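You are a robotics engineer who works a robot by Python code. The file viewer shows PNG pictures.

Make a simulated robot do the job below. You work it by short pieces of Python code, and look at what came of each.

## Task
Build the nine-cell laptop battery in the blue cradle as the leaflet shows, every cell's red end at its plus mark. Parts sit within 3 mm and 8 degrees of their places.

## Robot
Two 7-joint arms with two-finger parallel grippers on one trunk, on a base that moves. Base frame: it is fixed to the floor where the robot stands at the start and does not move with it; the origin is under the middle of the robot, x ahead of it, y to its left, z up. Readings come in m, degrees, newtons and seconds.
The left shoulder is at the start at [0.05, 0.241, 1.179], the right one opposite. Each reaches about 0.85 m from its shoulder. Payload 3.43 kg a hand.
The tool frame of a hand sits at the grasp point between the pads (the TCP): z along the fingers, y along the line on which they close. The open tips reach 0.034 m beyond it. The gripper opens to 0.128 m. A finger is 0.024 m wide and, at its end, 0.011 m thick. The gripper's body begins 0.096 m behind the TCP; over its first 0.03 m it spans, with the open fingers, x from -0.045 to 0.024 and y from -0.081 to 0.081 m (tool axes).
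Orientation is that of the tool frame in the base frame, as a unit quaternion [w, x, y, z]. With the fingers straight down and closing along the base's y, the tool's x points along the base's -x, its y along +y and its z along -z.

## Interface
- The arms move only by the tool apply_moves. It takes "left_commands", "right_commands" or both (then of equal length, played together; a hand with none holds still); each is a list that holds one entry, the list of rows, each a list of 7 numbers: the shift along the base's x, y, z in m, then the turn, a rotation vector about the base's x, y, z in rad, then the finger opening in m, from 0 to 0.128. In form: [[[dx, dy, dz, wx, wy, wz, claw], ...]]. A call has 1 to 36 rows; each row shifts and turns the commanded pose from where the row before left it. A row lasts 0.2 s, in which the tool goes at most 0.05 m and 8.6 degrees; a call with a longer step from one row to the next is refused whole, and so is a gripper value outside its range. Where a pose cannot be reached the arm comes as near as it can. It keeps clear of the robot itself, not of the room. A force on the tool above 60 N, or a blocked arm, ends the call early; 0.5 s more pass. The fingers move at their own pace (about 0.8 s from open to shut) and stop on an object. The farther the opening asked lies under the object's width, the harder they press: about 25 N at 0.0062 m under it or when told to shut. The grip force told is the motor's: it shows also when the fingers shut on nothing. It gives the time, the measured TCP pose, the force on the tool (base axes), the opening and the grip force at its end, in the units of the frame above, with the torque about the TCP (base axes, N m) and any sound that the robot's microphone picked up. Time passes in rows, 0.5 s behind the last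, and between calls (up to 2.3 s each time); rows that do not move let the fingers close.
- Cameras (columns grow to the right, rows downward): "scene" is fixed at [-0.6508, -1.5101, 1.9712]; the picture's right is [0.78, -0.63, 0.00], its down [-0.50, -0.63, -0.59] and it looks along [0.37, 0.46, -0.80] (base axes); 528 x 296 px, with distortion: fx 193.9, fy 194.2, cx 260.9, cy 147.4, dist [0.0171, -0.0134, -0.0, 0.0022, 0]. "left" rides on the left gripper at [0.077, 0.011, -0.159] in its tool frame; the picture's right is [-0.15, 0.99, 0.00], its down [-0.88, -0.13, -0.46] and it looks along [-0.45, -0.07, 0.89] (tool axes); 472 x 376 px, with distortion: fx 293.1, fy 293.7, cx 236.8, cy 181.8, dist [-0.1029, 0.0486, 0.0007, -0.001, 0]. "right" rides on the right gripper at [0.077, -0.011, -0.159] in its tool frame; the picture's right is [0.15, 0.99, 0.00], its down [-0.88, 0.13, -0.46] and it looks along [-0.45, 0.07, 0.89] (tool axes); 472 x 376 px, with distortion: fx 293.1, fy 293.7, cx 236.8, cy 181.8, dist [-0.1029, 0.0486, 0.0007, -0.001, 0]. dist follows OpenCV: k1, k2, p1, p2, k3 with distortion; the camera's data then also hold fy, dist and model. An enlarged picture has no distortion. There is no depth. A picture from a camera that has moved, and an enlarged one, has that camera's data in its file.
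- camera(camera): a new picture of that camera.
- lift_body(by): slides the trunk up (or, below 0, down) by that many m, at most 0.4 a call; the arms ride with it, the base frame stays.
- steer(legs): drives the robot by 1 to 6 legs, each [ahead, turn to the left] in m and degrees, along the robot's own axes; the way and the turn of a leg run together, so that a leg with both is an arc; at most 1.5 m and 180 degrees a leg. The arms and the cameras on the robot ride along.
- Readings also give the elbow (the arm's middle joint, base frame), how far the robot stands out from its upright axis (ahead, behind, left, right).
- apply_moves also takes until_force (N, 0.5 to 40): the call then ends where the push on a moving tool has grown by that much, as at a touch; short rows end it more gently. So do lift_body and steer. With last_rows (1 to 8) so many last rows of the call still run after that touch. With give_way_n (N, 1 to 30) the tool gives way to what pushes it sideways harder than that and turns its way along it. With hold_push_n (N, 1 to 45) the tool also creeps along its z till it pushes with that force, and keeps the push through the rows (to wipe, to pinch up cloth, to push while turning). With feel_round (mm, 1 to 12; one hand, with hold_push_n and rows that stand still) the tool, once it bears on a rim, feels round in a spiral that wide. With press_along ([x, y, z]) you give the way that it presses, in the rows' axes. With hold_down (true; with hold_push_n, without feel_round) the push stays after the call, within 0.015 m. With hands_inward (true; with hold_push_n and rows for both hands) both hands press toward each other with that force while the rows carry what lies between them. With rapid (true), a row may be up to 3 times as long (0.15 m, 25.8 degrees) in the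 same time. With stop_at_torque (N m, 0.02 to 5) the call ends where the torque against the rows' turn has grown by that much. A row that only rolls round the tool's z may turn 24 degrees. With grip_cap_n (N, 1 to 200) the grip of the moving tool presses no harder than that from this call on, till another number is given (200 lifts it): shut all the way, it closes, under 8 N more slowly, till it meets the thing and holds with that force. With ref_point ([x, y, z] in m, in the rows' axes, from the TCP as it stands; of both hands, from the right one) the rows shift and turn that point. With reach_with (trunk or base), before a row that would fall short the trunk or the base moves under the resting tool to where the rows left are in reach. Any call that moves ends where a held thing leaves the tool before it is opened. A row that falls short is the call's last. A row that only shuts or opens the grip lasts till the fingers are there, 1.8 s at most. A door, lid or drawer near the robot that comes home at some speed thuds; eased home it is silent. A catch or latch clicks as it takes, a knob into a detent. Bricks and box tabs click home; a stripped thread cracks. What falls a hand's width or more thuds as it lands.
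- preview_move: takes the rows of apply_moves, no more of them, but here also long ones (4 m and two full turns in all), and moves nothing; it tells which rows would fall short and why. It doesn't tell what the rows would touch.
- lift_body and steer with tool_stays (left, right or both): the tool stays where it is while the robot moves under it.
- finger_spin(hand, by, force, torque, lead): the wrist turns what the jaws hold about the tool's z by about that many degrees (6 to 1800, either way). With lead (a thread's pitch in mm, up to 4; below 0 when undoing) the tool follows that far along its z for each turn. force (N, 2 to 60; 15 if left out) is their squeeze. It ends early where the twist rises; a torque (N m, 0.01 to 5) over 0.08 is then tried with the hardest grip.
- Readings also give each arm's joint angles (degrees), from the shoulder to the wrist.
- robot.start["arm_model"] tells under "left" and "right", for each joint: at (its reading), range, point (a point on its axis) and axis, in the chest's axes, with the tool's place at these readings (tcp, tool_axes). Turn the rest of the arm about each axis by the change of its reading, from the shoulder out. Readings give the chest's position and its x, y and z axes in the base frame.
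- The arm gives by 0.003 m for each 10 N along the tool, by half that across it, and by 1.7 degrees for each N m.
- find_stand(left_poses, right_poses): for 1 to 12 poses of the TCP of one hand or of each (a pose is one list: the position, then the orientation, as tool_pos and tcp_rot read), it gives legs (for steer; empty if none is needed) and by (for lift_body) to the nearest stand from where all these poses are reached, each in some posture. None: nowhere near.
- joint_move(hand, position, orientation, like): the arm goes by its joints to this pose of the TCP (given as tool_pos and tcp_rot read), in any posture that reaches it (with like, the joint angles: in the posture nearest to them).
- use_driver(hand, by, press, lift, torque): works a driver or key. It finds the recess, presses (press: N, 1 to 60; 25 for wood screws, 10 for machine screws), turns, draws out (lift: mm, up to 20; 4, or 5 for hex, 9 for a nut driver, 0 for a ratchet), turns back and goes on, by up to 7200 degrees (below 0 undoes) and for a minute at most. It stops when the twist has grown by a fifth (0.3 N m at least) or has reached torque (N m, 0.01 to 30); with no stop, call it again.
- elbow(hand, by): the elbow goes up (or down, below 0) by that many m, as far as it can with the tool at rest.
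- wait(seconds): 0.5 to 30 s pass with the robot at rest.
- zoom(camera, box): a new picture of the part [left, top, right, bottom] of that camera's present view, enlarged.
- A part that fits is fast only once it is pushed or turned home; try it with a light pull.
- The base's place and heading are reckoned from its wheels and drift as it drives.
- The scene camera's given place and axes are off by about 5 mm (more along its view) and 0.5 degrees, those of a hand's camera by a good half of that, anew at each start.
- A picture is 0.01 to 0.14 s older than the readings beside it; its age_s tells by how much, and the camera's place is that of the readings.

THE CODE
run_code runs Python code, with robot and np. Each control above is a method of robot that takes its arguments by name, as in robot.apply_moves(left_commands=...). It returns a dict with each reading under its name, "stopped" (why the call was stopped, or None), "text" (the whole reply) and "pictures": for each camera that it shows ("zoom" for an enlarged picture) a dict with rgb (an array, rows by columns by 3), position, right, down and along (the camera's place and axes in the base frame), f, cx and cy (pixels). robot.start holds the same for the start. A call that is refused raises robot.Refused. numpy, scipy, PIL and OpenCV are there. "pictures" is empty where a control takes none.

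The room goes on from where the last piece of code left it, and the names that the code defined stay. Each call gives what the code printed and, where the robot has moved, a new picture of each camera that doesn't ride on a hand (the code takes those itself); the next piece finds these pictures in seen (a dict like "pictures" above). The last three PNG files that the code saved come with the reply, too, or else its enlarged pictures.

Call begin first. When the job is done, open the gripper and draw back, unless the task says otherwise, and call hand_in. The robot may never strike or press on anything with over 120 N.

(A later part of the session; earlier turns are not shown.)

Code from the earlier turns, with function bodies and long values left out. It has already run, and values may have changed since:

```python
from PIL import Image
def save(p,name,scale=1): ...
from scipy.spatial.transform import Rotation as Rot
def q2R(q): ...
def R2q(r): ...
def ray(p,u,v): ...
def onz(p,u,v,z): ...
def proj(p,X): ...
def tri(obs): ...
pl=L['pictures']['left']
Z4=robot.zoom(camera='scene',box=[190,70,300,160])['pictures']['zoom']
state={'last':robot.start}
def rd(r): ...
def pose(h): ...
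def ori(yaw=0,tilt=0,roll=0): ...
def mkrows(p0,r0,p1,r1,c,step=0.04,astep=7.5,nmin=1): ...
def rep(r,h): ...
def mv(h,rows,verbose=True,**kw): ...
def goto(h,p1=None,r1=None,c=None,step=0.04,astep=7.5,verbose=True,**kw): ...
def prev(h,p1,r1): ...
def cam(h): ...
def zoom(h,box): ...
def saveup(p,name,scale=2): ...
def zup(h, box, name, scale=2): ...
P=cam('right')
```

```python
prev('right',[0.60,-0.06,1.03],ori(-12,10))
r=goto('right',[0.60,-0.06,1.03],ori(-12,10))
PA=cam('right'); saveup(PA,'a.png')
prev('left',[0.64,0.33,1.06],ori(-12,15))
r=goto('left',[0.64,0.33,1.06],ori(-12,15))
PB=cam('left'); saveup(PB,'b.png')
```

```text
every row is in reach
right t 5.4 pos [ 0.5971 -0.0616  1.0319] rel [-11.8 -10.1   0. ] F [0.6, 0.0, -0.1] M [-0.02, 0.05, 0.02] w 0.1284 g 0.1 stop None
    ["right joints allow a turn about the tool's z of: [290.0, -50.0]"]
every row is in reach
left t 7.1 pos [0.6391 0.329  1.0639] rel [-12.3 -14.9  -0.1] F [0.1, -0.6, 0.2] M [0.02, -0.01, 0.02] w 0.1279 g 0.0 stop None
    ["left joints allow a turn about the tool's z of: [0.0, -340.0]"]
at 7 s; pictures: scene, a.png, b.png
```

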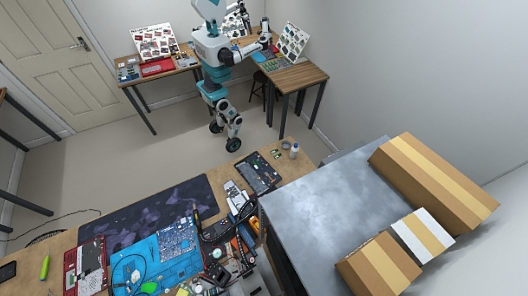

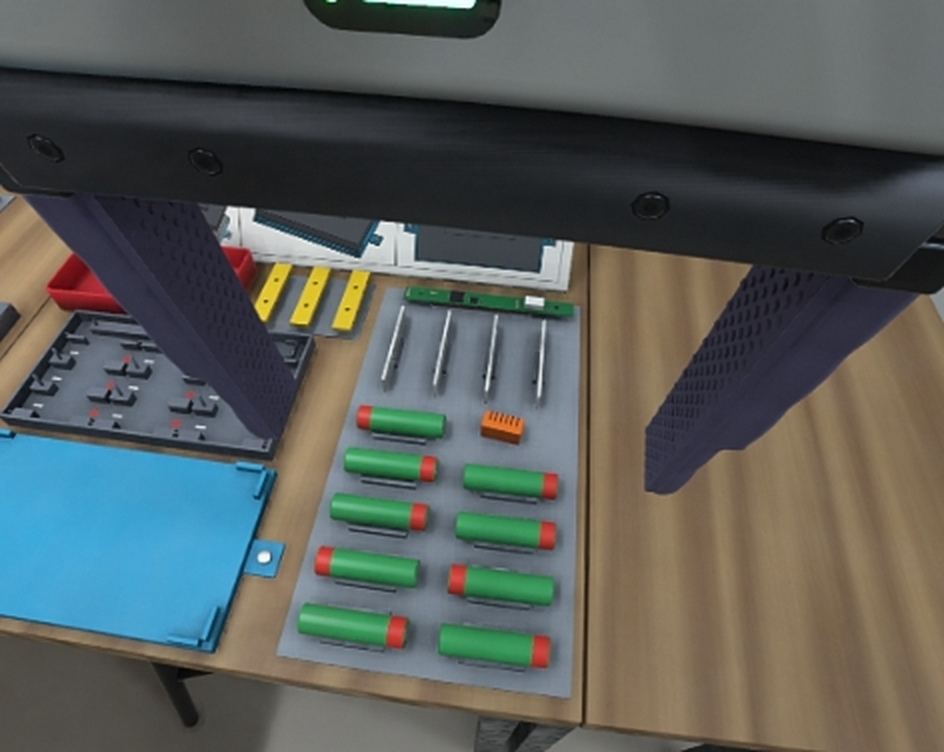

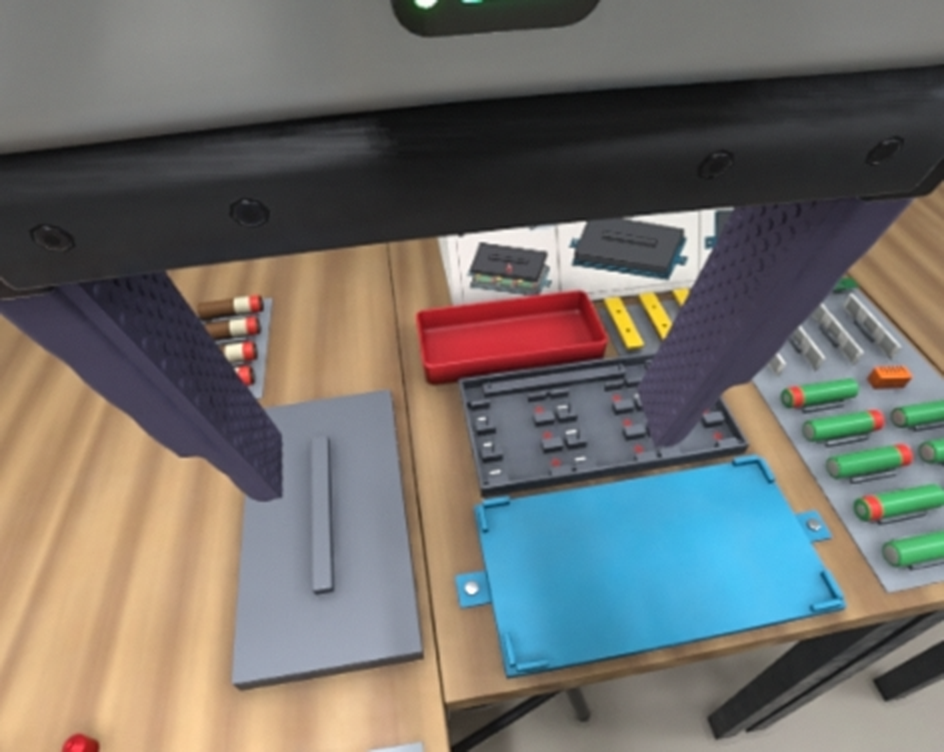

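```python
def up(p,x,y,s=2):
    H,W=p['rgb'].shape[:2]
    return (W-1)-((x+0.5)/s-0.5),(H-1)-((y+0.5)/s-0.5)
def onzu(p,x,y,z,s=2): return onz(p,*up(p,x,y,s),z)
def triu(obs,s=2): return tri([(p,*up(p,x,y,s)) for p,x,y in obs])
print('screw R',triu([(PA,264,557),(PB,814,525)]))
print('mat corner',triu([(PA,277,656),(PB,889,590)]))
zt=0.80
for n,p,x,y in [('screwL',PB,472,588),('screwR',PB,814,525),('inner corner',PB,445,705),('lid',PB,322,515),('lid c',PB,234,682),('lid c',PB,422,652),('lid c',PB,391,391),('tray',PB,481,490),('tray',PB,748,445),('tray',PB,459,380),
    ('edge',PA,0,630),('edge',PA,583,725),('pcb',PA,490,300),('bar',PA,312,295),('cell',PA,495,645),('cell',PA,352,625),('plate',PA,540,360)]:
    print(n,onzu(p,x,y,zt+0.005))
for uv in [(735,285),(800,0)]: print('left table edge',onz(pl,uv[0]/2,uv[1]/2,zt))
for uv in [(455,241),(598,198),(180,200),(312,203),(340,205)]: print('feet',onz(pl,uv[0]/2,uv[1]/2,0))
for uv in [(590,298)]: print('stool seat',onz(pl,uv[0]/2,uv[1]/2,0.45))
for uv in [(465,540),(335,410),(510,325),(300,298)]: print('robot',onz(Z4,uv[0]/2,uv[1]/2,0))
```

```text
screw R (array([0.6368, 0.0643, 0.8043]), [0.002, 0.002])
mat corner (array([0.576 , 0.0492, 0.8015]), [0.0011, 0.0011])
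screwL [0.6855 0.3191 0.805 ]
screwR [0.6345 0.0656 0.805 ]
inner corner [0.6204 0.3615 0.805 ]
lid [0.7811 0.4063 0.805 ]
lid c [0.68   0.4855 0.805 ]
lid c [0.6563 0.365  0.805 ]
lid c [0.8839 0.3225 0.805 ]
tray [0.7574 0.2846 0.805 ]
tray [0.7141 0.0651 0.805 ]
tray [0.8731 0.2612 0.805 ]
edge [0.5966 0.2221 0.805 ]
edge [ 0.5302 -0.1282  0.805 ]
pcb [ 0.8686 -0.1029  0.805 ]
bar [0.8814 0.0566 0.805 ]
cell [ 0.5771 -0.0821  0.805 ]
cell [0.593  0.0043 0.805 ]
plate [ 0.7975 -0.1384  0.805 ]
left table edge [0.5466 0.3757 0.8   ]
left table edge [0.3609 0.4101 0.8   ]
feet [0.6961 0.1123 0.    ]
feet [0.6484 0.4176 0.    ]
feet [ 0.5199 -0.4421  0.    ]
feet [ 0.5718 -0.1673  0.    ]
feet [ 0.5851 -0.1106  0.    ]
stool seat [0.6833 0.3185 0.45  ]
robot [-0.0331 -0.2357  0.    ]
robot [-0.057   0.1961  0.    ]
robot [0.3593 0.1694 0.    ]
robot [0.05   0.5222 0.    ]
at 7 s; pictures: none, as the robot has not moved
```

```python
def ony(p,u,v,y):
    o,d=ray(p,u,v); return o+d*(y-o[1])/d[1]
for n,uv,y in [('knee front',(517,330),-0.25),('hip front',(418,140),-0.17),('hip back',(305,200),-0.17),('wheel hub',(460,495),-0.25),('wheel front',(503,480),-0.25),('waist front',(438,30),-0.15)]:
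    print(n,ony(Z4,uv[0]/2,uv[1]/2,y))
YT=-11.3
C0=np.array([0.660,0.191,0.80])
ea=np.array([np.cos(np.radians(YT)),np.sin(np.radians(YT)),0]); eb=np.array([-ea[1],ea[0],0])
def T(a,b,z): return C0+a*ea+b*eb+np.array([0,0,z])
def PQ(a,b,z,yaw): return [float(x) for x in list(T(a,b,z))+R2q(ori(YT+yaw))]
rp=[PQ(0,0.105,0.05,0),PQ(0.19,-0.3,0.05,0),PQ(0.26,-0.25,0.05,90),PQ(0.25,-0.05,0.05,0),PQ(-0.03,-0.285,0.05,90),PQ(-0.04,0.07,0.05,90),PQ(-0.04,0.07,0.12,90),PQ(0.14,0,0.05,90)]
lp=[PQ(0.07,0.235,0.05,0),PQ(0,0,0.08,-90),PQ(0.14,0,0.05,-90)]
print(robot.find_stand(left_poses=lp,right_poses=rp)['text'])
```

```text
knee front [ 0.1191 -0.25    0.4731]
hip front [ 0.039  -0.17    0.8368]
hip back [-0.1439 -0.17    0.8265]
wheel hub [-0.0337 -0.25    0.1558]
wheel front [ 0.0567 -0.25    0.1261]
waist front [ 0.1055 -0.15    0.9715]
legs: [[0.0, 21.8], [0.4039, 0.0], [0.0, -21.8]]
by: -0.3
at 7 s; pictures: scene
```

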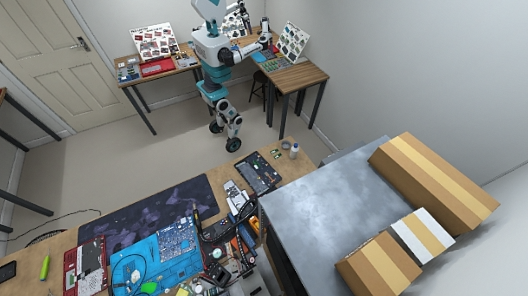

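```python
from scipy.optimize import least_squares
AM=robot.start['arm_model']
def rodr(ax,t):
    K=np.array([[0,-ax[2],ax[1]],[ax[2],0,-ax[0]],[-ax[1],ax[0],0]])
    return np.eye(3)+np.sin(t)*K+(1-np.cos(t))*K@K
def fk(h,q):
    m=AM[h]; Rm=np.eye(3); t=np.zeros(3); pts=[]
    for i in range(7):
        ax=np.array(m['axis'][i]);ax=ax/np.linalg.norm(ax); p=np.array(m['point'][i])
        pts.append(Rm@p+t)
        Ri=rodr(ax,np.radians(q[i]-m['at'][i]))
        t=t+Rm@(p-Ri@p); Rm=Rm@Ri
    return Rm@np.array(m['tcp'])+t, Rm@np.array(m['tool_axes']).T, pts
def ik(h,p,Rm,q0=None):
    rg=np.array(AM[h]['range']); 
    if q0 is None: q0=np.array(AM[h]['at'])
    q0=np.clip(q0,rg[:,0]+3,rg[:,1]-3)
    def f(q):
        pp,RR,_=fk(h,q)
        return np.r_[(pp-p)*100,Rot.from_matrix(RR@Rm.T).as_rotvec()*20,(q-q0)*0.0005]
    s=least_squares(f,q0,bounds=(rg[:,0]+2,rg[:,1]-2),max_nfev=60)
    return s.x,np.linalg.norm(s.fun[:6])
r=state['last']
print(fk('right',r['right_joint angles'])[0]+r['chest position'],r['right_tool_pos'])
def evalstand(a,b,hd,zc,items):
    c=T(a,b,0);c[2]=zc; Rc=Rot.from_euler('z',YT+hd,degrees=True).as_matrix()
    out=[]
    for n,h,(aa,bb,z,yaw) in items:
        p=Rc.T@(T(aa,bb,z)-c); Rm=Rc.T@ori(YT+yaw).as_matrix()
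        q0=np.array(AM[h]['at']).copy()
        q,e=ik(h,p,Rm,q0)
        if e>0.05:
            for q7 in (-150,0,150):
                q0[6]=q7; q2,e2=ik(h,p,Rm,q0)
                if e2<e:q,e=q2,e2
        out.append((n,h,round(e,2),q.round(0)))
    return out
items=[('slotL','right',(0,0.105,0.05,0)),('plate','right',(0.19,-0.3,0.05,0)),('pcb','right',(0.26,-0.25,0.05,90)),('bar','right',(0.25,-0.05,0.05,0)),
('cellnear+','right',(-0.03,-0.285,0.05,90)),('cellnear-','right',(-0.03,-0.285,0.05,-90)),('cellnear hi','right',(-0.03,-0.285,0.12,90)),('cellL+','right',(0.03,0.07,0.05,90)),('cellL-','right',(0.03,0.07,0.05,-90)),('cellL hi','right',(0.03,0.07,0.12,90)),('tray','right',(0.14,0,0.05,90)),
('lid','left',(0.07,0.235,0.05,0)),('lid2','left',(0,0,0.08,-90)),('tray','left',(0.14,0,0.05,-90)),('lcell','left',(0.1,-0.285,0.05,-90)),('lplate','left',(0.19,-0.3,0.05,0))]
for st in [(-0.31,-0.16,15,1.179),(-0.31,-0.16,15,1.23),(-0.31,-0.16,0,1.179)]:
    print(st)
    for o in evalstand(*st,items): print('  ',o)
```

```text
[ 0.5975 -0.0621  1.032 ] [0.5968, -0.0616, 1.0322]
(-0.31, -0.16, 15, 1.179)
   ('slotL', 'right', np.float64(0.0), array([  76.,  -19.,  -93.,   66., -102.,   86.,  -79.]))
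   ('plate', 'right', np.float64(0.0), array([  70.,   54.,  -82.,  104., -103.,   85., -115.]))
   ('pcb', 'right', np.float64(0.0), array([  74.,   39.,  -82.,   82., -102.,   86.,  147.]))
   ('bar', 'right', np.float64(0.0), array([  79.,    5.,  -88.,   52., -100.,   84., -117.]))
   ('cellnear+', 'right', np.float64(1.45), array([  94.,   51., -121.,  142., -107.,   72., -162.]))
   ('cellnear-', 'right', np.float64(1.45), array([  91.,   52., -118.,  142., -108.,   74.,   17.]))
   ('cellnear hi', 'right', np.float64(2.66), array([ 110.,   50., -118.,  142.,  -86.,   74., -168.]))
   ('cellL+', 'right', np.float64(0.0), array([  79.,  -11.,  -95.,   73., -100.,   84., -170.]))
   ('cellL-', 'right', np.float64(0.0), array([  71.,  -11.,  -86.,   73., -110.,   92.,    8.]))
   ('cellL hi', 'right', np.float64(0.0), array([  85.,  -11.,  -89.,   76.,  -95.,   91., -168.]))
   ('tray', 'right', np.float64(0.0), array([  65.,    1.,  -72.,   72., -119.,   98.,  170.]))
   ('lid', 'left', np.float64(0.0), array([  71.,   53.,  -81.,   98., -102.,   85., -151.]))
   ('lid2', 'left', np.float64(0.0), array([  71.,   29.,  -84.,  120., -105.,   96.,  164.]))
   ('tray', 'left', np.float64(0.0), array([  74.,   16.,  -85.,   84., -105.,   89.,  142.]))
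   ('lcell', 'left', np.float64(2.63), array([  73.,  -21.,  -90.,   65., -107.,   83.,  161.]))
   ('lplate', 'left', np.float64(6.27), array([  75.,  -21.,  -90.,   54., -105.,   73., -119.]))
(-0.31, -0.16, 15, 1.23)
   ('slotL', 'right', np.float64(0.0), array([  71.,  -20.,  -97.,   62., -106.,   82.,  -81.]))
   ('plate', 'right', np.float64(0.0), array([  66.,   52.,  -85.,  100., -107.,   79., -116.]))
   ('pcb', 'right', np.float64(0.0), array([  69.,   37.,  -84.,   78., -105.,   80.,  146.]))
   ('bar', 'right', np.float64(0.0), array([  74.,    2.,  -90.,   47., -101.,   79., -120.]))
   ('cellnear+', 'right', np.float64(0.0), array([  67.,   56., -105.,  141., -125.,   80., -165.]))
   ('cellnear-', 'right', np.float64(0.0), array([  43.,   56.,  -80.,  141., -129.,   91.,    7.]))
   ('cellnear hi', 'right', np.float64(1.92), array([  99.,   50., -121.,  142., -101.,   72., -164.]))
   ('cellL+', 'right', np.float64(0.04), array([  83.,  -14., -110.,   69.,  -90.,   70., -170.]))
   ('cellL-', 'right', np.float64(0.0), array([  65.,  -12.,  -88.,   69., -115.,   88.,    6.]))
   ('cellL hi', 'right', np.float64(0.0), array([  81.,  -11.,  -93.,   74.,  -99.,   86., -169.]))
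   ('tray', 'right', np.float64(0.0), array([  65.,    1.,  -81.,   68., -116.,   88.,  170.]))
   ('lid', 'left', np.float64(0.0), array([  67.,   51.,  -84.,   94., -105.,   79., -152.]))
   ('lid2', 'left', np.float64(0.0), array([  66.,   29.,  -88.,  117., -113.,   91.,  162.]))
   ('tray', 'left', np.float64(0.0), array([  70.,   15.,  -88.,   80., -109.,   84.,  141.]))
   ('lcell', 'left', np.float64(2.82), array([  65.,  -21.,  -90.,   62., -115.,   81.,  159.]))
   ('lplate', 'left', np.float64(6.63), array([  68.,  -21.,  -90.,   52., -112.,   70., -121.]))
(-0.31, -0.16, 0, 1.179)
   ('slotL', 'right', np.float64(4.92), array([ 70., -21., -90.,  74.,  69., -81.,  94.]))
   ('plate', 'right', np.float64(0.0), array([  75.,   30.,  -86.,   87., -103.,   86., -123.]))
   ('pcb', 'right', np.float64(0.0), array([  78.,   13.,  -86.,   60., -100.,   85.,  136.]))
   ('bar', 'right', np.float64(1.5), array([  79.,  -21.,  -90.,   26.,  -98.,   80., -133.]))
   ('cellnear+', 'right', np.float64(0.0), array([  91.,   36., -113.,  134., -105.,   73., -170.]))
   ('cellnear-', 'right', np.float64(0.0), array([  58.,   39.,  -80.,  134., -115.,   99.,    1.]))
   ('cellnear hi', 'right', np.float64(0.33), array([ 107.,   36., -112.,  138.,  -90.,   72., -170.]))
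   ('cellL+', 'right', np.float64(3.4), array([  61.,  -21.,  -78.,   68., -122.,   93.,  170.]))
   ('cellL-', 'right', np.float64(2.69), array([  72.,  -21.,  -90.,   69., -108.,   84.,    0.]))
   ('cellL hi', 'right', np.float64(3.22), array([  88.,  -21.,  -93.,   75.,  -94.,   82., -170.]))
   ('tray', 'right', np.float64(0.0), array([  74.,  -21.,  -85.,   48., -108.,   88.,  158.]))
   ('lid', 'left', np.float64(0.0), array([  69.,   79.,  -84.,  112.,  -99.,   78., -146.]))
   ('lid2', 'left', np.float64(0.0), array([  52.,   44.,  -64.,  133., -111.,  106.,  170.]))
   ('tray', 'left', np.float64(0.0), array([  71.,   38.,  -82.,  101., -106.,   89.,  152.]))
   ('lcell', 'left', np.float64(0.0), array([  73.,  -10.,  -87.,   70., -107.,   90.,  170.]))
   ('lplate', 'left', np.float64(0.46), array([ 78., -21., -90.,  38.,  80., -83.,  59.]))
at 7 s; pictures: none, as the robot has not moved
```

```python
r=goto('right',[0.40,-0.17,1.06],ori(-20,0))
r=goto('left',[0.42,0.22,1.06],ori(-20,0))
r=rd(robot.steer(legs=[[0,21.4],[0.305,0],[0,-12.7]]))
print(r['text'])
Z3=zoom('scene',[180,0,340,160]); save(Z3,'z3.png',2)
```

```text
right t 8.7 pos [ 0.4003 -0.1708  1.0606] rel [-20.3   0.    0.1] F [0.4, -1.1, -0.2] M [0.01, -0.01, -0.03] w 0.1284 g 0.1 stop None
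    ["right joints allow a turn about the tool's z of: [280.0, -80.0]"]
left t 10.5 pos [0.419  0.2208 1.0582] rel [-19.9  -0.2   0.2] F [-0.5, -0.1, 0.5] M [-0.06, 0.01, 0.0] w 0.1279 g 0.1 stop None
    ["left joints allow a turn about the tool's z of: [30.0, -310.0]"]
time: 14.8
left_tool_pos: [0.6689, 0.3942, 1.0591]
left_tcp_rot: [0.001, 0.1, 0.995, -0.002]
left_wrist_force: [0.0, 0.4, -0.1]
left_moment: [-0.01, 0.03, -0.01]
left_gripper_width: 0.1279
left_finger_force: 0.1
left_joint angles: [98.7, 49.9, -79.2, 109.1, -78.8, 104.3, -138.9]
left_elbow: [0.4782, 0.6103, 1.2184]
right_tool_pos: [0.71, 0.0037, 1.0578]
right_tcp_rot: [-0.003, 0.1, 0.995, 0.0]
right_wrist_force: [0.7, -0.3, -0.6]
right_moment: [0.02, 0.0, 0.04]
right_gripper_width: 0.1284
right_finger_force: 0.1
right_joint angles: [99.3, 43.2, -79.5, 111.7, -76.9, 103.0, -89.3]
right_elbow: [0.637, -0.2779, 1.2211]
trunk travel left (down, up): [-0.352, 0.049]
robot x, y, heading: [0.2893, 0.1157, 8.3]
stands out: [0.467, 0.28, 0.531, 0.502]
chest position: [0.2891, 0.1122, 1.1811]
chest axes: [[0.9887, 0.1502, -0.0001], [-0.1502, 0.9887, 0.0001], [0.0001, -0.0001, 1.0]]
at 15 s; pictures: scene, z3.png
```

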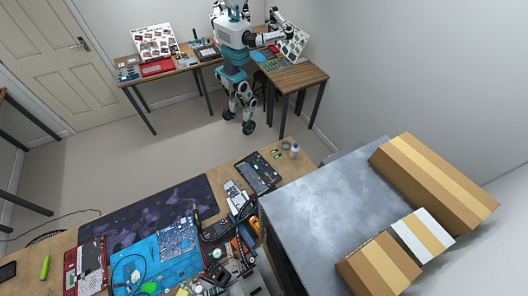

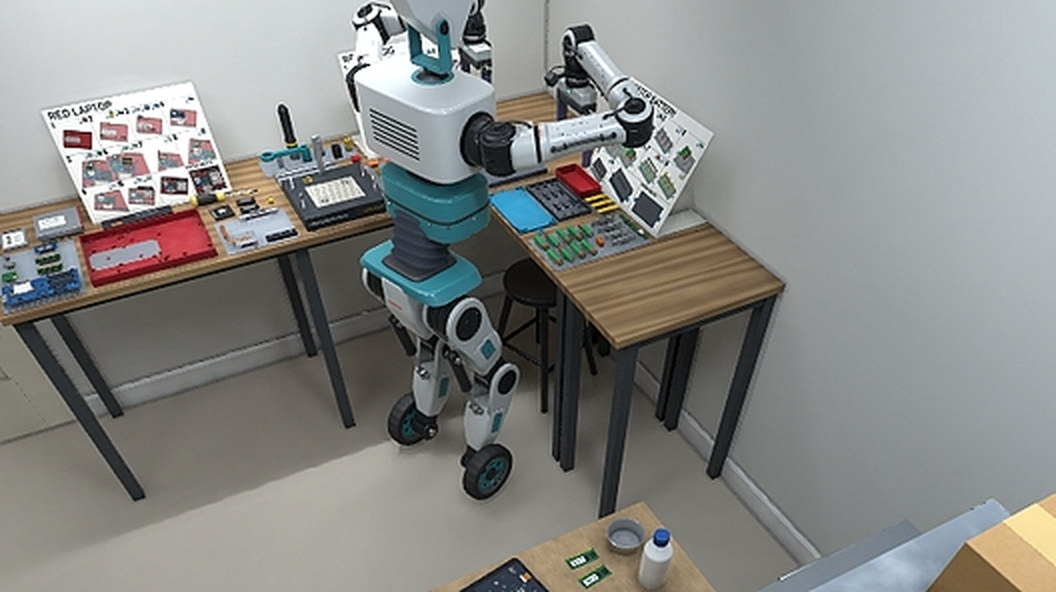

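```python
r=goto('left',[0.62,0.50,1.08],ori(-11,0))
prev('right',T(0.09,0.0,0.17),ori(YT,-8))
r=goto('right',T(0.09,0.0,0.17),ori(YT,-8))
P=cam('right'); saveup(P,'a.png')
print(r['right_joint angles'])
```

```text
left t 15.8 pos [0.6213 0.5025 1.0809] rel [-10.9  -0.   -0.2] F [0.4, -0.5, 0.4] M [0.04, 0.0, 0.05] w 0.1279 g 0.0 stop None
    ["left joints allow a turn about the tool's z of: [20.0, -320.0]"]
every row is in reach
right t 17.2 pos [0.7486 0.1745 0.9699] rel [-11.4   8.2  -0.1] F [-0.1, 0.1, 0.3] M [0.0, -0.02, 0.03] w 0.1284 g 0.1 stop None
    ["right joints allow a turn about the tool's z of: [270.0, -80.0]"]
[89.6, 11.8, -85.3, 78.4, -83.2, 95.0, -92.7]
at 17 s; pictures: scene, a.png
```

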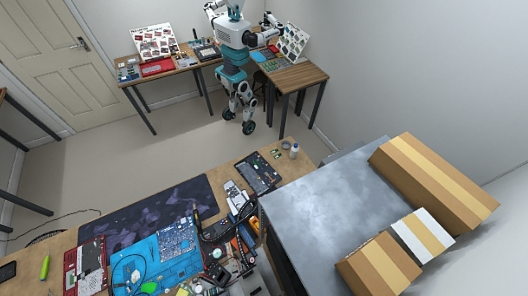

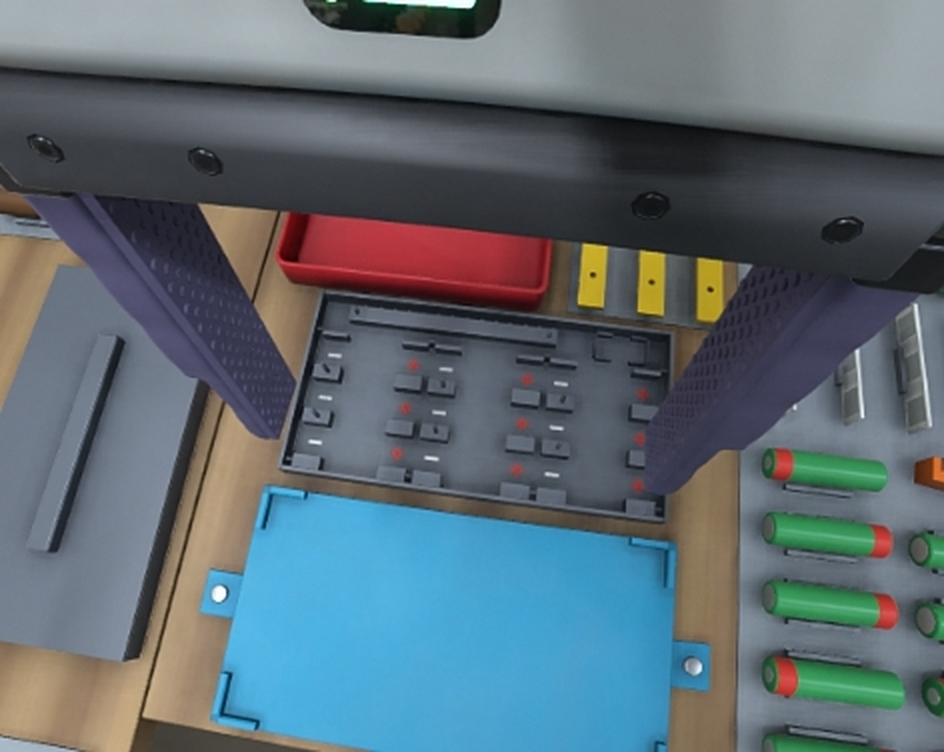

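```python
def enh(p,name,scale=2,rot=True,gain=None):
    a=np.asarray(p['rgb']).astype(np.float32)
    lo,hi=np.percentile(a,0.3),np.percentile(a,90)*1.25
    if gain: lo,hi=gain
    a=np.clip((a-lo)/(hi-lo),0,1)**0.85*255
    im=Image.fromarray(a.astype(np.uint8))
    if rot: im=im.rotate(180)
    im.resize((int(im.width*scale),int(im.height*scale)),Image.BICUBIC).save(name)
def zbox(h,box):
    l,t,r_,b=box
    return zoom(h,[472-r_/2,376-b/2,472-l/2,376-t/2])
z=zbox('right',[265,280,490,490]); enh(z,'a.png')
z=zbox('right',[470,300,690,530]); enh(z,'b.png')
z=zbox('right',[350,310,510,410]); enh(z,'c.png')
```

```text
at 17 s; pictures: a.png, b.png, c.png
```

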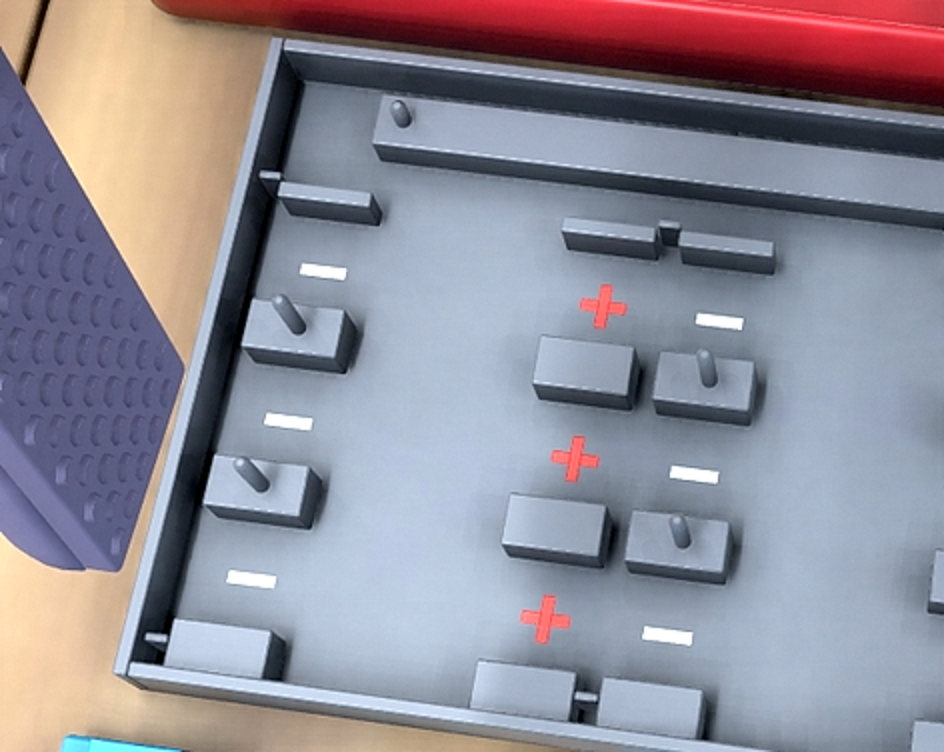

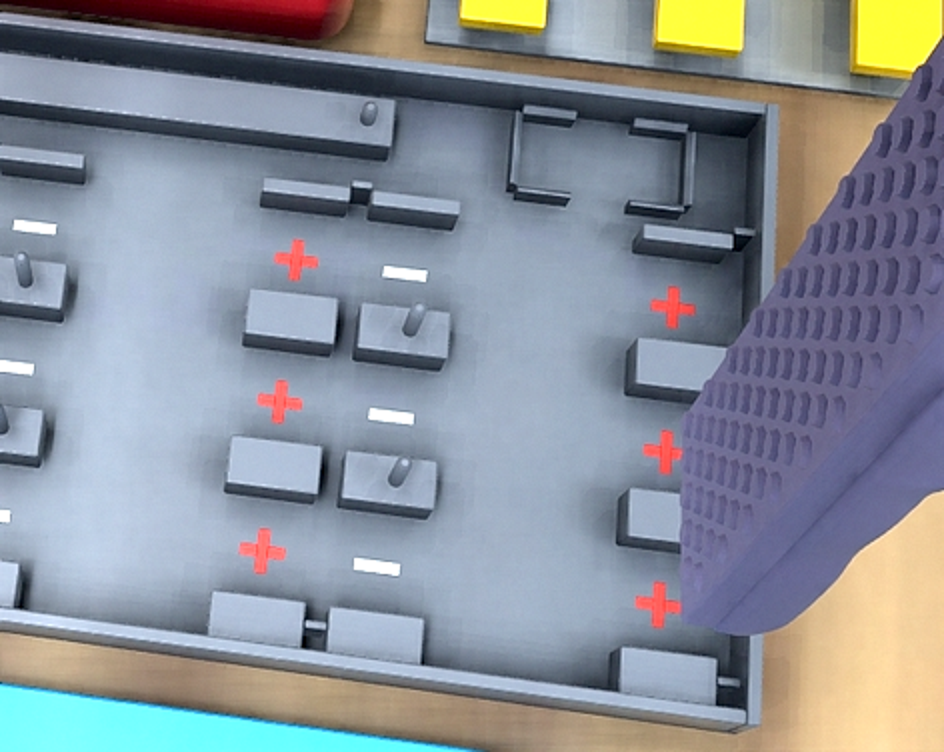

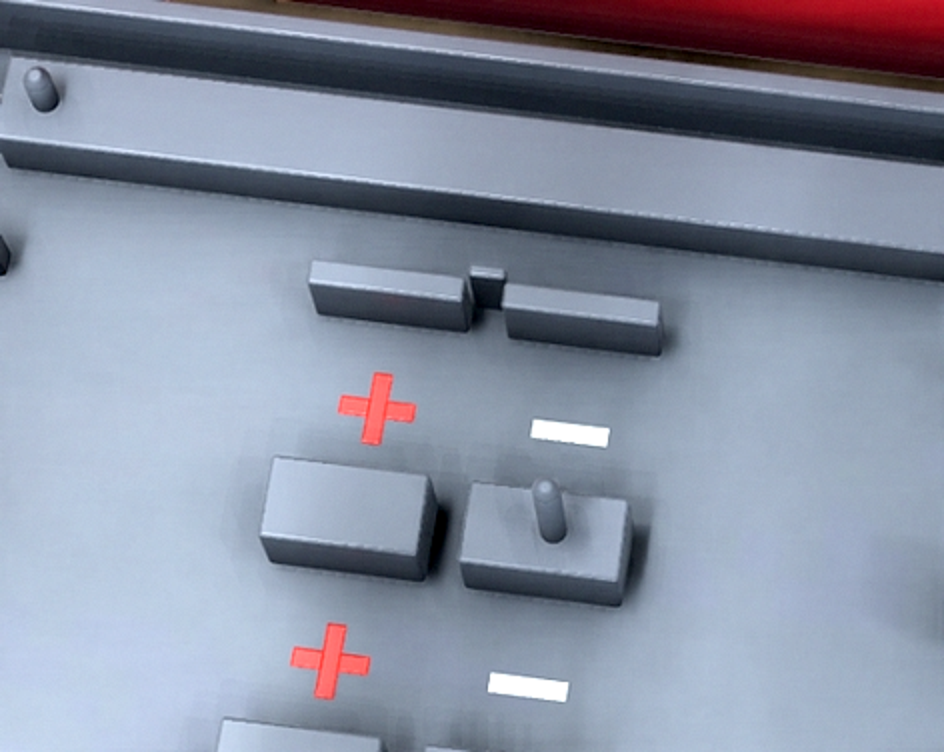

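```python
from scipy import ndimage as ndi
def camR(p): return np.stack([p['right'],p['down'],p['along']],1)
r=rd(robot.wait(seconds=0.5)); P=cam('right')
p0,r0=pose('right')
CT={}; 
CT['right']=(r0.inv().apply(P['position']-p0), r0.as_matrix().T@camR(P))
PL=cam('left'); p0,r0=pose('left')
CT['left']=(r0.inv().apply(PL['position']-p0), r0.as_matrix().T@camR(PL))
print(CT)
def lookpose(h,X,dist,R_,uv=(236,135)):
    t,Rc=CT[h]; d=np.array([(uv[0]-236.8)/293.1,(uv[1]-181.8)/293.7,1]); d/=np.linalg.norm(d)
    return np.array(X)-R_.apply(t+Rc@d*dist)
def zoom_on(h,P,pts,margin=6,minw=79):
    uv=proj(P,pts); l,t=uv.min(0)-margin; r_,b=uv.max(0)+margin
    w=max(r_-l,(b-t)*472/376,minw); hh=w*376/472
    cx_,cy_=(l+r_)/2,(t+b)/2
    l=np.clip(cx_-w/2,0,472-min(w,472)); t=np.clip(cy_-hh/2,0,376-min(hh,376))
    return zoom(h,[round(l),round(t),min(472,round(l+w)),min(376,round(t+hh))])
def marks(p):
    a=np.asarray(p['rgb']).astype(float)
    red=a[...,0]-(a[...,1]+a[...,2])/2
    out=[]
    g=a.min(2)
    wh=g-ndi.median_filter(g,size=int(p['f']/25)|1)
    for kind,img,th in (('+',red,35),('-',wh,45)):
        lab,n=ndi.label(img>th)
        for i,sl in enumerate(ndi.find_objects(lab)):
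            m=lab==i+1; ar=m.sum()
            if ar<12 or ar>(p['f']/35)**2: continue
            if sl[0].start<2 or sl[1].start<2 or sl[0].stop>img.shape[0]-2 or sl[1].stop>img.shape[1]-2: continue
            md=ndi.binary_dilation(m,iterations=2); ring=ndi.binary_dilation(md,iterations=2)&~md
            w=np.clip(img-np.median(img[ring]),0,None)*md
            w=np.clip(w-0.15*w.max(),0,0.65*w.max())
            v,u=ndi.center_of_mass(w)
            out.append((kind,u,v,ar,np.std(a[ring].mean(1))))
    return out
z=zoom_on('right',P,[T(0.085,0.115,0),T(0.085,-0.115,0),T(0.2,0.115,0),T(0.2,-0.115,0)])
print(z['f'])
for m in marks(z):
    X=onz(z,m[1],m[2],0.802)-C0
    print(m[0],np.round(m[1:],2),round(X@ea,4),round(X@eb,4))
saveup(z,'a.png')
```

```text
{'right': (array([ 0.0776, -0.0128, -0.1597]), array([[ 0.1464, -0.8803, -0.4511],
       [ 0.9893,  0.1294,  0.0685],
       [-0.002 , -0.4563,  0.8898]])), 'left': (array([ 0.0757,  0.011 , -0.1586]), array([[-0.1462, -0.8809, -0.4501],
       [ 0.9892, -0.1297, -0.0673],
       [ 0.0008, -0.4551,  0.8904]]))}
640.5
+ [ 4.   12.17 13.    3.4 ] 0.0615 -0.1233
+ [ 4.79 39.69 14.    3.16] 0.0748 -0.1227
+ [ 6.99 63.03 32.    2.95] 0.0861 -0.1215
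+ [ 66.28 107.76 112.     6.66] 0.1048 -0.0907
+ [200.62 125.74 121.     5.66] 0.1046 -0.0205
+ [331.5  143.14 112.    10.97] 0.1044 0.0499
+ [ 64.42 159.61  94.     5.64] 0.1327 -0.0904
+ [194.79 176.33 106.     5.42] 0.1326 -0.0204
+ [322.49 192.61  99.     9.79] 0.1323 0.05
+ [ 61.5  208.69  96.     7.47] 0.1607 -0.0907
+ [189.25 224.34 100.     6.08] 0.1605 -0.0204
+ [313.82 239.64  98.     6.87] 0.1603 0.0501
- [317.53 107.7   20.    30.55] 0.0867 0.0391
- [364.   114.17  18.    30.82] 0.0867 0.0641
- [161.87 120.49  61.     3.04] 0.1046 -0.041
- [412.29 120.96  78.    33.4 ] 0.0867 0.0903
- [293.8  138.06  57.     2.64] 0.1044 0.0294
- [422.01 155.22  58.     4.83] 0.1043 0.0997
- [447.01 194.04 329.    37.18] 0.1239 0.1185
- [157.01 171.43  57.     2.65] 0.1326 -0.0409
- [433.28 183.03  26.    50.69] 0.1187 0.1094
- [285.68 187.85  54.     2.82] 0.1323 0.0295
- [410.78 203.84  52.     3.88] 0.1321 0.0998
- [152.52 219.76  50.     2.52] 0.1605 -0.0408
- [421.32 232.16  36.    49.25] 0.1478 0.1095
- [ 52.59 231.99  42.    26.4 ] 0.1751 -0.095
- [ 55.4  233.31  12.    25.08] 0.1756 -0.0934
- [277.73 235.12  51.     2.49] 0.1603 0.0294
- [399.93 250.15  50.     4.4 ] 0.1601 0.0998
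- [409.28 275.21  23.    31.69] 0.1746 0.1086
- [414.81 318.53  20.    30.42] 0.2017 0.1181
- [ 31.98 362.52  23.    39.17] 0.2603 -0.1038
at 18 s; pictures: scene, a.png
```

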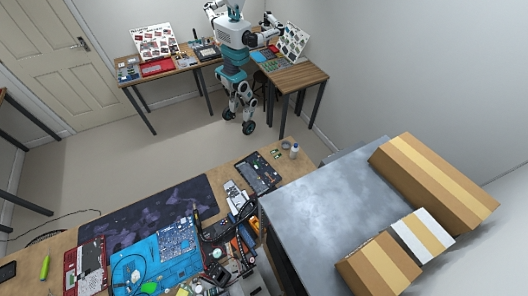

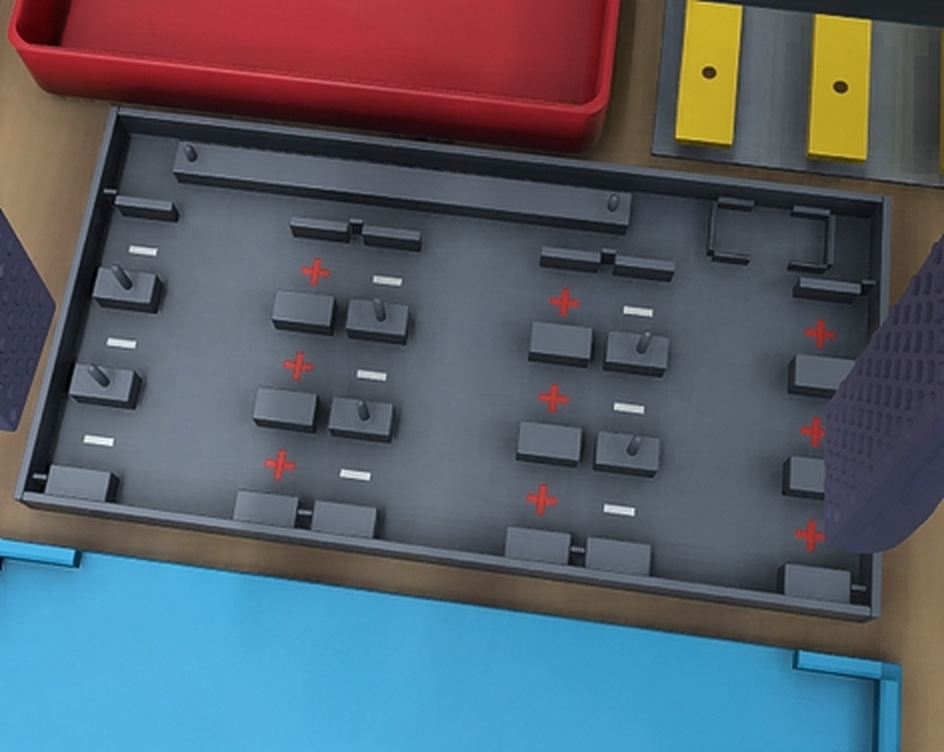

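```python
MK=[('+',a,b+dx) for b in (-0.0703,0,0.0703) for a in (-0.028,0,0.028) for dx in (-0.025,)]+[('-',a,b+0.025) for b in (-0.0703,0,0.0703) for a in (-0.028,0,0.028)]
trayC=T(0.1324,0.0046,0.002); trayYaw=YT
def frame(C,yaw):
    e1=np.array([np.cos(np.radians(yaw)),np.sin(np.radians(yaw)),0]); e2=np.array([-e1[1],e1[0],0])
    return lambda a,b,z=0: np.array(C)+a*e1+b*e2+np.array([0,0,z])
def match(z,F,tol=0.007):
    ms=[m for m in marks(z) if m[4]<14]; res=[]
    for i,(k,a,b) in enumerate(MK):
        X=F(a,b); best=None
        for m in ms:
            if m[0]!=k: continue
            d=np.linalg.norm(onz(z,m[1],m[2],X[2])-X)
            if d<tol and (best is None or d<best[0]): best=(d,m)
        if best: res.append((i,best[1][1],best[1][2],best[1][3]))
    return res
views=[]
def takeview(h,F):
    r=rd(robot.wait(seconds=0.5))
    P=cam(h); z=zoom_on(h,P,[F(a,b) for a in (-0.035,0.035) for b in (-0.102,0.102)])
    m=match(z,F); v=dict(h=h,z=z,m=m,pose=pose(h),q=r[h+'_joint angles'],P=P,r=r)
    p0,r0=pose(h)
    print(len(m),'f',z['f'],'CT',r0.inv().apply(z['position']-p0),Rot.from_matrix(CT[h][1].T@r0.as_matrix().T@camR(z)).as_rotvec(degrees=True).round(3),r[h+'_joint angles'])
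    return v
F=frame(trayC,trayYaw)
views.append(takeview('right',F))
plan=[(0,-15,0.30),(25,-10,0.32),(-30,-10,0.30),(-60,-5,0.34),(-90,-10,0.33),(-90,5,0.30),(-130,-10,0.33),(-90,-20,0.30),(-30,10,0.33),(0,15,0.33),(0,0,0.27)]
for yaw,tilt,dist in plan:
    R_=ori(YT+yaw,tilt); p=lookpose('right',trayC,dist,R_)
    print(yaw,tilt,p,end=' '); prev('right',p,R_)
```

```text
18 f 721.0 CT [ 0.0777 -0.0127 -0.1597] [-0.011 -0.003 -0.   ] [89.7, 12.1, -85.2, 78.8, -83.3, 94.8, -92.6]
0 -15 [0.8086 0.1653 0.927 ] every row is in reach
25 -10 [0.7956 0.1692 0.9479] every row is in reach
-30 -10 [0.7959 0.1642 0.9281] every row is in reach
-60 -5 [0.7844 0.1807 0.9672] every row is in reach
-90 -10 [0.7882 0.1668 0.9578] every row is in reach
-90 5 [0.7951 0.1947 0.9257] every row is in reach
-130 -10 [0.787  0.1691 0.9578] every row is in reach
-90 -20 [0.7844 0.1411 0.9249] every row is in reach
-30 10 [0.7517 0.2012 0.9495] every row is in reach
0 15 [0.7287 0.1799 0.9445] every row is in reach
0 0 [0.7856 0.1713 0.8989] every row is in reach
at 18 s; pictures: scene, 060_zoom.png
```

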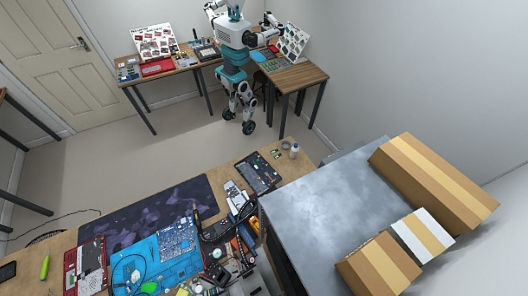

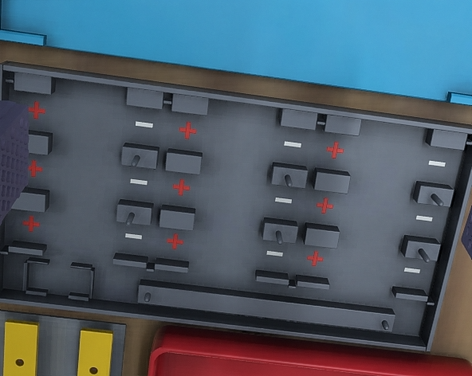

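```python
for yaw,tilt,dist in plan:
    R_=ori(YT+yaw,tilt); p=lookpose('right',trayC,dist,R_)
    r=goto('right',p,R_,verbose=False)
    if r['stopped']: print('stopped',r['stopped']); break
    print((pose('right')[0]-p).round(4),np.degrees((pose('right')[1]*R_.inv()).magnitude()).round(2),end=' ')
    views.append(takeview('right',F))
save(views[-1]['P'],'a.png')
```

```text
[-0.0023 -0.0008  0.0012] 0.34 17 f 617.1 CT [ 0.0771 -0.0105 -0.1596] [-0.098 -0.098 -0.073] [85.5, 6.0, -85.9, 53.5, -82.0, 96.2, -112.2]
[-0.0008 -0.0002  0.0001] 0.33 18 f 631.4 CT [ 0.0759 -0.0117 -0.1585] [-0.028 -0.068  0.139] [88.4, 5.6, -87.0, 60.4, -85.0, 97.8, -129.6]
[ 0.0007 -0.0003 -0.0005] 0.24 17 f 599.6 CT [ 0.0779 -0.0117 -0.1594] [ 0.016 -0.134 -0.11 ] [85.3, 14.2, -86.0, 71.3, -85.7, 88.2, -73.3]
[-0.0014  0.0014  0.0008] 0.21 18 f 569.4 CT [ 0.0757 -0.0113 -0.1585] [-0.092 -0.152 -0.109] [91.2, 12.5, -87.7, 77.0, -86.4, 88.8, -35.4]
[ 0.0002 -0.0033  0.0001] 0.37 18 f 524.5 CT [ 0.0777 -0.0106 -0.1603] [ 0.092 -0.103 -0.097] [89.4, 19.9, -87.6, 86.0, -90.1, 82.3, -3.9]
[ 0.0008 -0.0001  0.0013] 0.17 18 f 498.8 CT [ 0.0767 -0.0115 -0.1587] [ 0.125 -0.097 -0.271] [89.6, 1.6, -93.3, 63.1, -89.5, 91.7, -8.4]
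[-0.0007  0.0001 -0.0007] 0.13 18 f 526.8 CT [ 0.0771 -0.0127 -0.1598] [-0.079 -0.11   0.046] [91.3, 17.9, -90.1, 89.6, -95.5, 82.9, 41.9]
[ 0.0001 -0.0004 -0.0004] 0.5 18 f 474.0 CT [ 0.0775 -0.0106 -0.1585] [ 0.033 -0.18  -0.107] [83.6, 31.3, -87.7, 96.2, -93.3, 70.0, -5.5]
[ 0.0002 -0.0009  0.002 ] 0.3 18 f 660.3 CT [ 0.0764 -0.0113 -0.1592] [ 0.19  -0.07  -0.147] [96.2, 3.4, -96.6, 81.2, -90.9, 90.7, -52.9]
[-0.0003 -0.0002 -0.0012] 0.36 18 f 651.4 CT [ 0.0762 -0.0116 -0.1579] [-0.061 -0.235 -0.005] [97.5, 9.8, -99.1, 98.7, -98.1, 86.1, -70.6]
[ 0.0016  0.0005 -0.0007] 0.42 16 f 545.3 CT [ 0.0764 -0.0095 -0.1588] [ 0.008 -0.151 -0.036] [89.4, 10.4, -97.0, 75.4, -88.7, 83.1, -95.0]
at 39 s; pictures: scene, a.png
```

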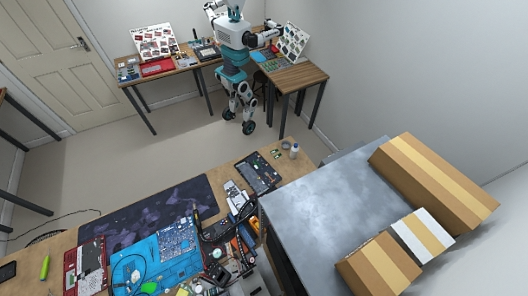

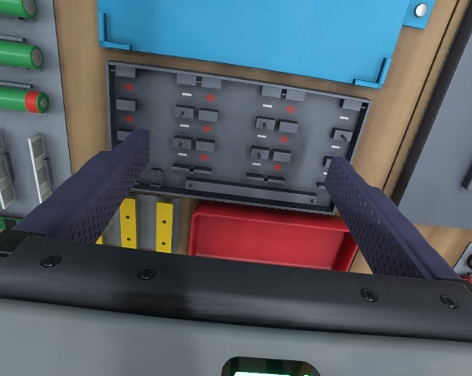

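```python
def mkpts(g): # g: row pitch, col pitch, half
    return np.array([(a*g[0],b*g[1]-g[2],0) for b in (-1,0,1) for a in (-1,0,1)]+[(a*g[0],b*g[1]+g[2],0) for b in (-1,0,1) for a in (-1,0,1)])
def pinproj(z,pos,Rc,X):
    c=(X-pos)@Rc
    return np.stack([z['f']*c[:,0]/c[:,2]+z['cx'],z['f']*c[:,1]/c[:,2]+z['cy']],1)
tN=np.array([0.077,-0.011,-0.159])
def resid(x,mode,vs):
    dt=x[:3];dR=Rot.from_rotvec(x[3:6]).as_matrix()
    X=Rot.from_rotvec(x[9:12]).apply(mkpts(x[12:15]))+x[6:9]
    out=[]
    for v in vs:
        z=v['z']
        if mode=='cam': pos,Rc=np.array(z['position']),camR(z)
        else:
            p0,r0=v['pose']; pos=p0+r0.apply(tN); Rc=r0.as_matrix()@CT['right'][1]
        pos=pos+Rc@dt; Rc=Rc@dR
        idx=[m[0] for m in v['m']]; uv=np.array([m[1:3] for m in v['m']])
        out.append((pinproj(z,pos,Rc,X[idx])-uv))
    return out
x0=np.r_[0,0,0,0,0,0,trayC,0,0,np.radians(YT),0.028,0.0703,0.025]
for mode in ('cam','tcp'):
    s=least_squares(lambda x:np.concatenate(resid(x,mode,views)).ravel(),x0,x_scale=0.001,loss='soft_l1',f_scale=0.5)
    print(mode,s.x[:3]*1000,np.degrees(s.x[3:6]),s.x[6:9],np.degrees(s.x[9:12]),s.x[12:]*1000)
    for e in resid(s.x,mode,views): print('   ',e.mean(0).round(2),e.std(0).round(2))
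    if mode=='cam': xc=s.x
```

```text
cam [-5.1242 -5.4494  5.5522] [-0.4039  0.4851  0.4218] [0.7878 0.1678 0.8011] [  0.2286  -0.374  -11.3381] [27.3804 69.0592 24.4666]
    [-0.09 -0.32] [0.27 0.3 ]
    [-0.93 -0.44] [0.25 0.2 ]
    [0.9  0.36] [0.22 0.11]
    [0.32 1.53] [0.34 0.23]
    [ 0.06 -0.66] [0.09 0.07]
    [-2.    0.23] [0.25 0.48]
    [ 0.13 -0.82] [0.36 0.31]
    [ 0.07 -0.34] [0.22 0.39]
    [0.42 0.76] [0.13 0.48]
    [-0.61  0.54] [0.95 0.26]
    [3.02 0.32] [1.48 0.23]
    [-1.24 -0.68] [0.78 0.28]
tcp [-2.2398 -6.6565 12.4704] [-0.5457 -0.4546  1.3503] [0.7878 0.1671 0.8016] [  0.0322  -0.399  -12.5725] [26.7005 67.3078 23.871 ]
    [ 0.04 -0.66] [0.27 0.15]
    [0.01 0.04] [0.46 0.15]
    [0.3  0.69] [0.45 0.3 ]
    [-1.46 -0.44] [0.74 0.44]
    [-0.09  2.41] [0.53 0.75]
    [ 0.26 -0.54] [0.15 0.28]
    [ 0.01 -0.92] [0.16 0.2 ]
    [-0.05  0.53] [0.27 0.25]
    [1.5  0.03] [0.19 0.45]
    [-0.86 -0.59] [0.94 0.3 ]
    [0.37 1.04] [1.33 0.56]
    [-0.13  0.13] [0.95 0.33]
at 39 s; pictures: none, as the robot has not moved
```

```python
def pnp(z,m,X):
    idx=[k[0] for k in m]; uv=np.array([k[1:3] for k in m])
    pos0,Rc0=np.array(z['position']),camR(z)
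    f=lambda x:(pinproj(z,pos0+Rc0@x[:3],Rc0@Rot.from_rotvec(x[3:]).as_matrix(),X[idx])-uv).ravel()
    s=least_squares(f,np.zeros(6),x_scale=0.001,loss='cauchy',f_scale=0.25)
    return s.x,s.fun.reshape(-1,2)
Xm=Rot.from_euler('z',-11.34,degrees=True).apply(mkpts([0.028,0.0705,0.025]))+[0.7878,0.1678,0.8011]
for v in views:
    x,e=pnp(v['z'],v['m'],Xm)
    print((x[:3]*1000).round(1),np.degrees(x[3:]).round(2),np.median(np.abs(e)).round(2),np.abs(e).max().round(2),v['z']['age_s'],v['r']['chest position'],np.round(v['r']['chest axes'][2],4))
```

```text
[-2.  -3.3 -1.1] [-0.07 -0.01  0.22] 0.04 0.73 0.129 [0.289, 0.1123, 1.1811] [0. 0. 1.]
[-3.1 -1.9 -0.6] [0.14 0.03 0.25] 0.04 0.13 0.115 [0.289, 0.1124, 1.1811] [0. 0. 1.]
[-1.9 -2.3 -1.2] [-0.07  0.    0.26] 0.04 0.18 0.109 [0.289, 0.1123, 1.1811] [0. 0. 1.]
[-2.7 -2.4 -1.3] [-0.17  0.06  0.27] 0.04 0.11 0.118 [0.289, 0.1123, 1.1811] [0. 0. 1.]
[-2.8 -3.5 -1.3] [-0.19  0.1   0.27] 0.02 0.11 0.129 [0.289, 0.1123, 1.1816] [0. 0. 1.]
[-4.  -2.9  0.2] [-0.14  0.08  0.32] 0.03 0.14 0.123 [0.289, 0.1123, 1.1816] [0. 0. 1.]
[-2.5 -3.9 -1.6] [-0.24 -0.    0.29] 0.03 0.11 0.119 [0.289, 0.1123, 1.1816] [ 0.     -0.0001  1.    ]
[-2.2 -2.7 -0.4] [-0.06 -0.01  0.26] 0.04 0.09 0.129 [0.289, 0.1123, 1.1816] [0. 0. 1.]
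[-2.9 -1.5 -1.3] [0.03 0.11 0.3 ] 0.03 0.13 0.105 [0.289, 0.1123, 1.1816] [0. 0. 1.]
[-2.1 -3.2 -0.5] [-0.22 -0.04  0.23] 0.03 4.24 0.13 [0.2887, 0.1122, 1.1771] [0.     0.0001 1.    ]
[-1.1 -1.4 -1.7] [0.09 0.05 0.15] 0.09 3.59 0.124 [0.2887, 0.1121, 1.1771] [0. 0. 1.]
[-3.4 -3.3 -1.3] [-0.12  0.03  0.24] 0.02 0.11 0.12 [0.2886, 0.1121, 1.1771] [0. 0. 1.]
at 39 s; pictures: none, as the robot has not moved
```

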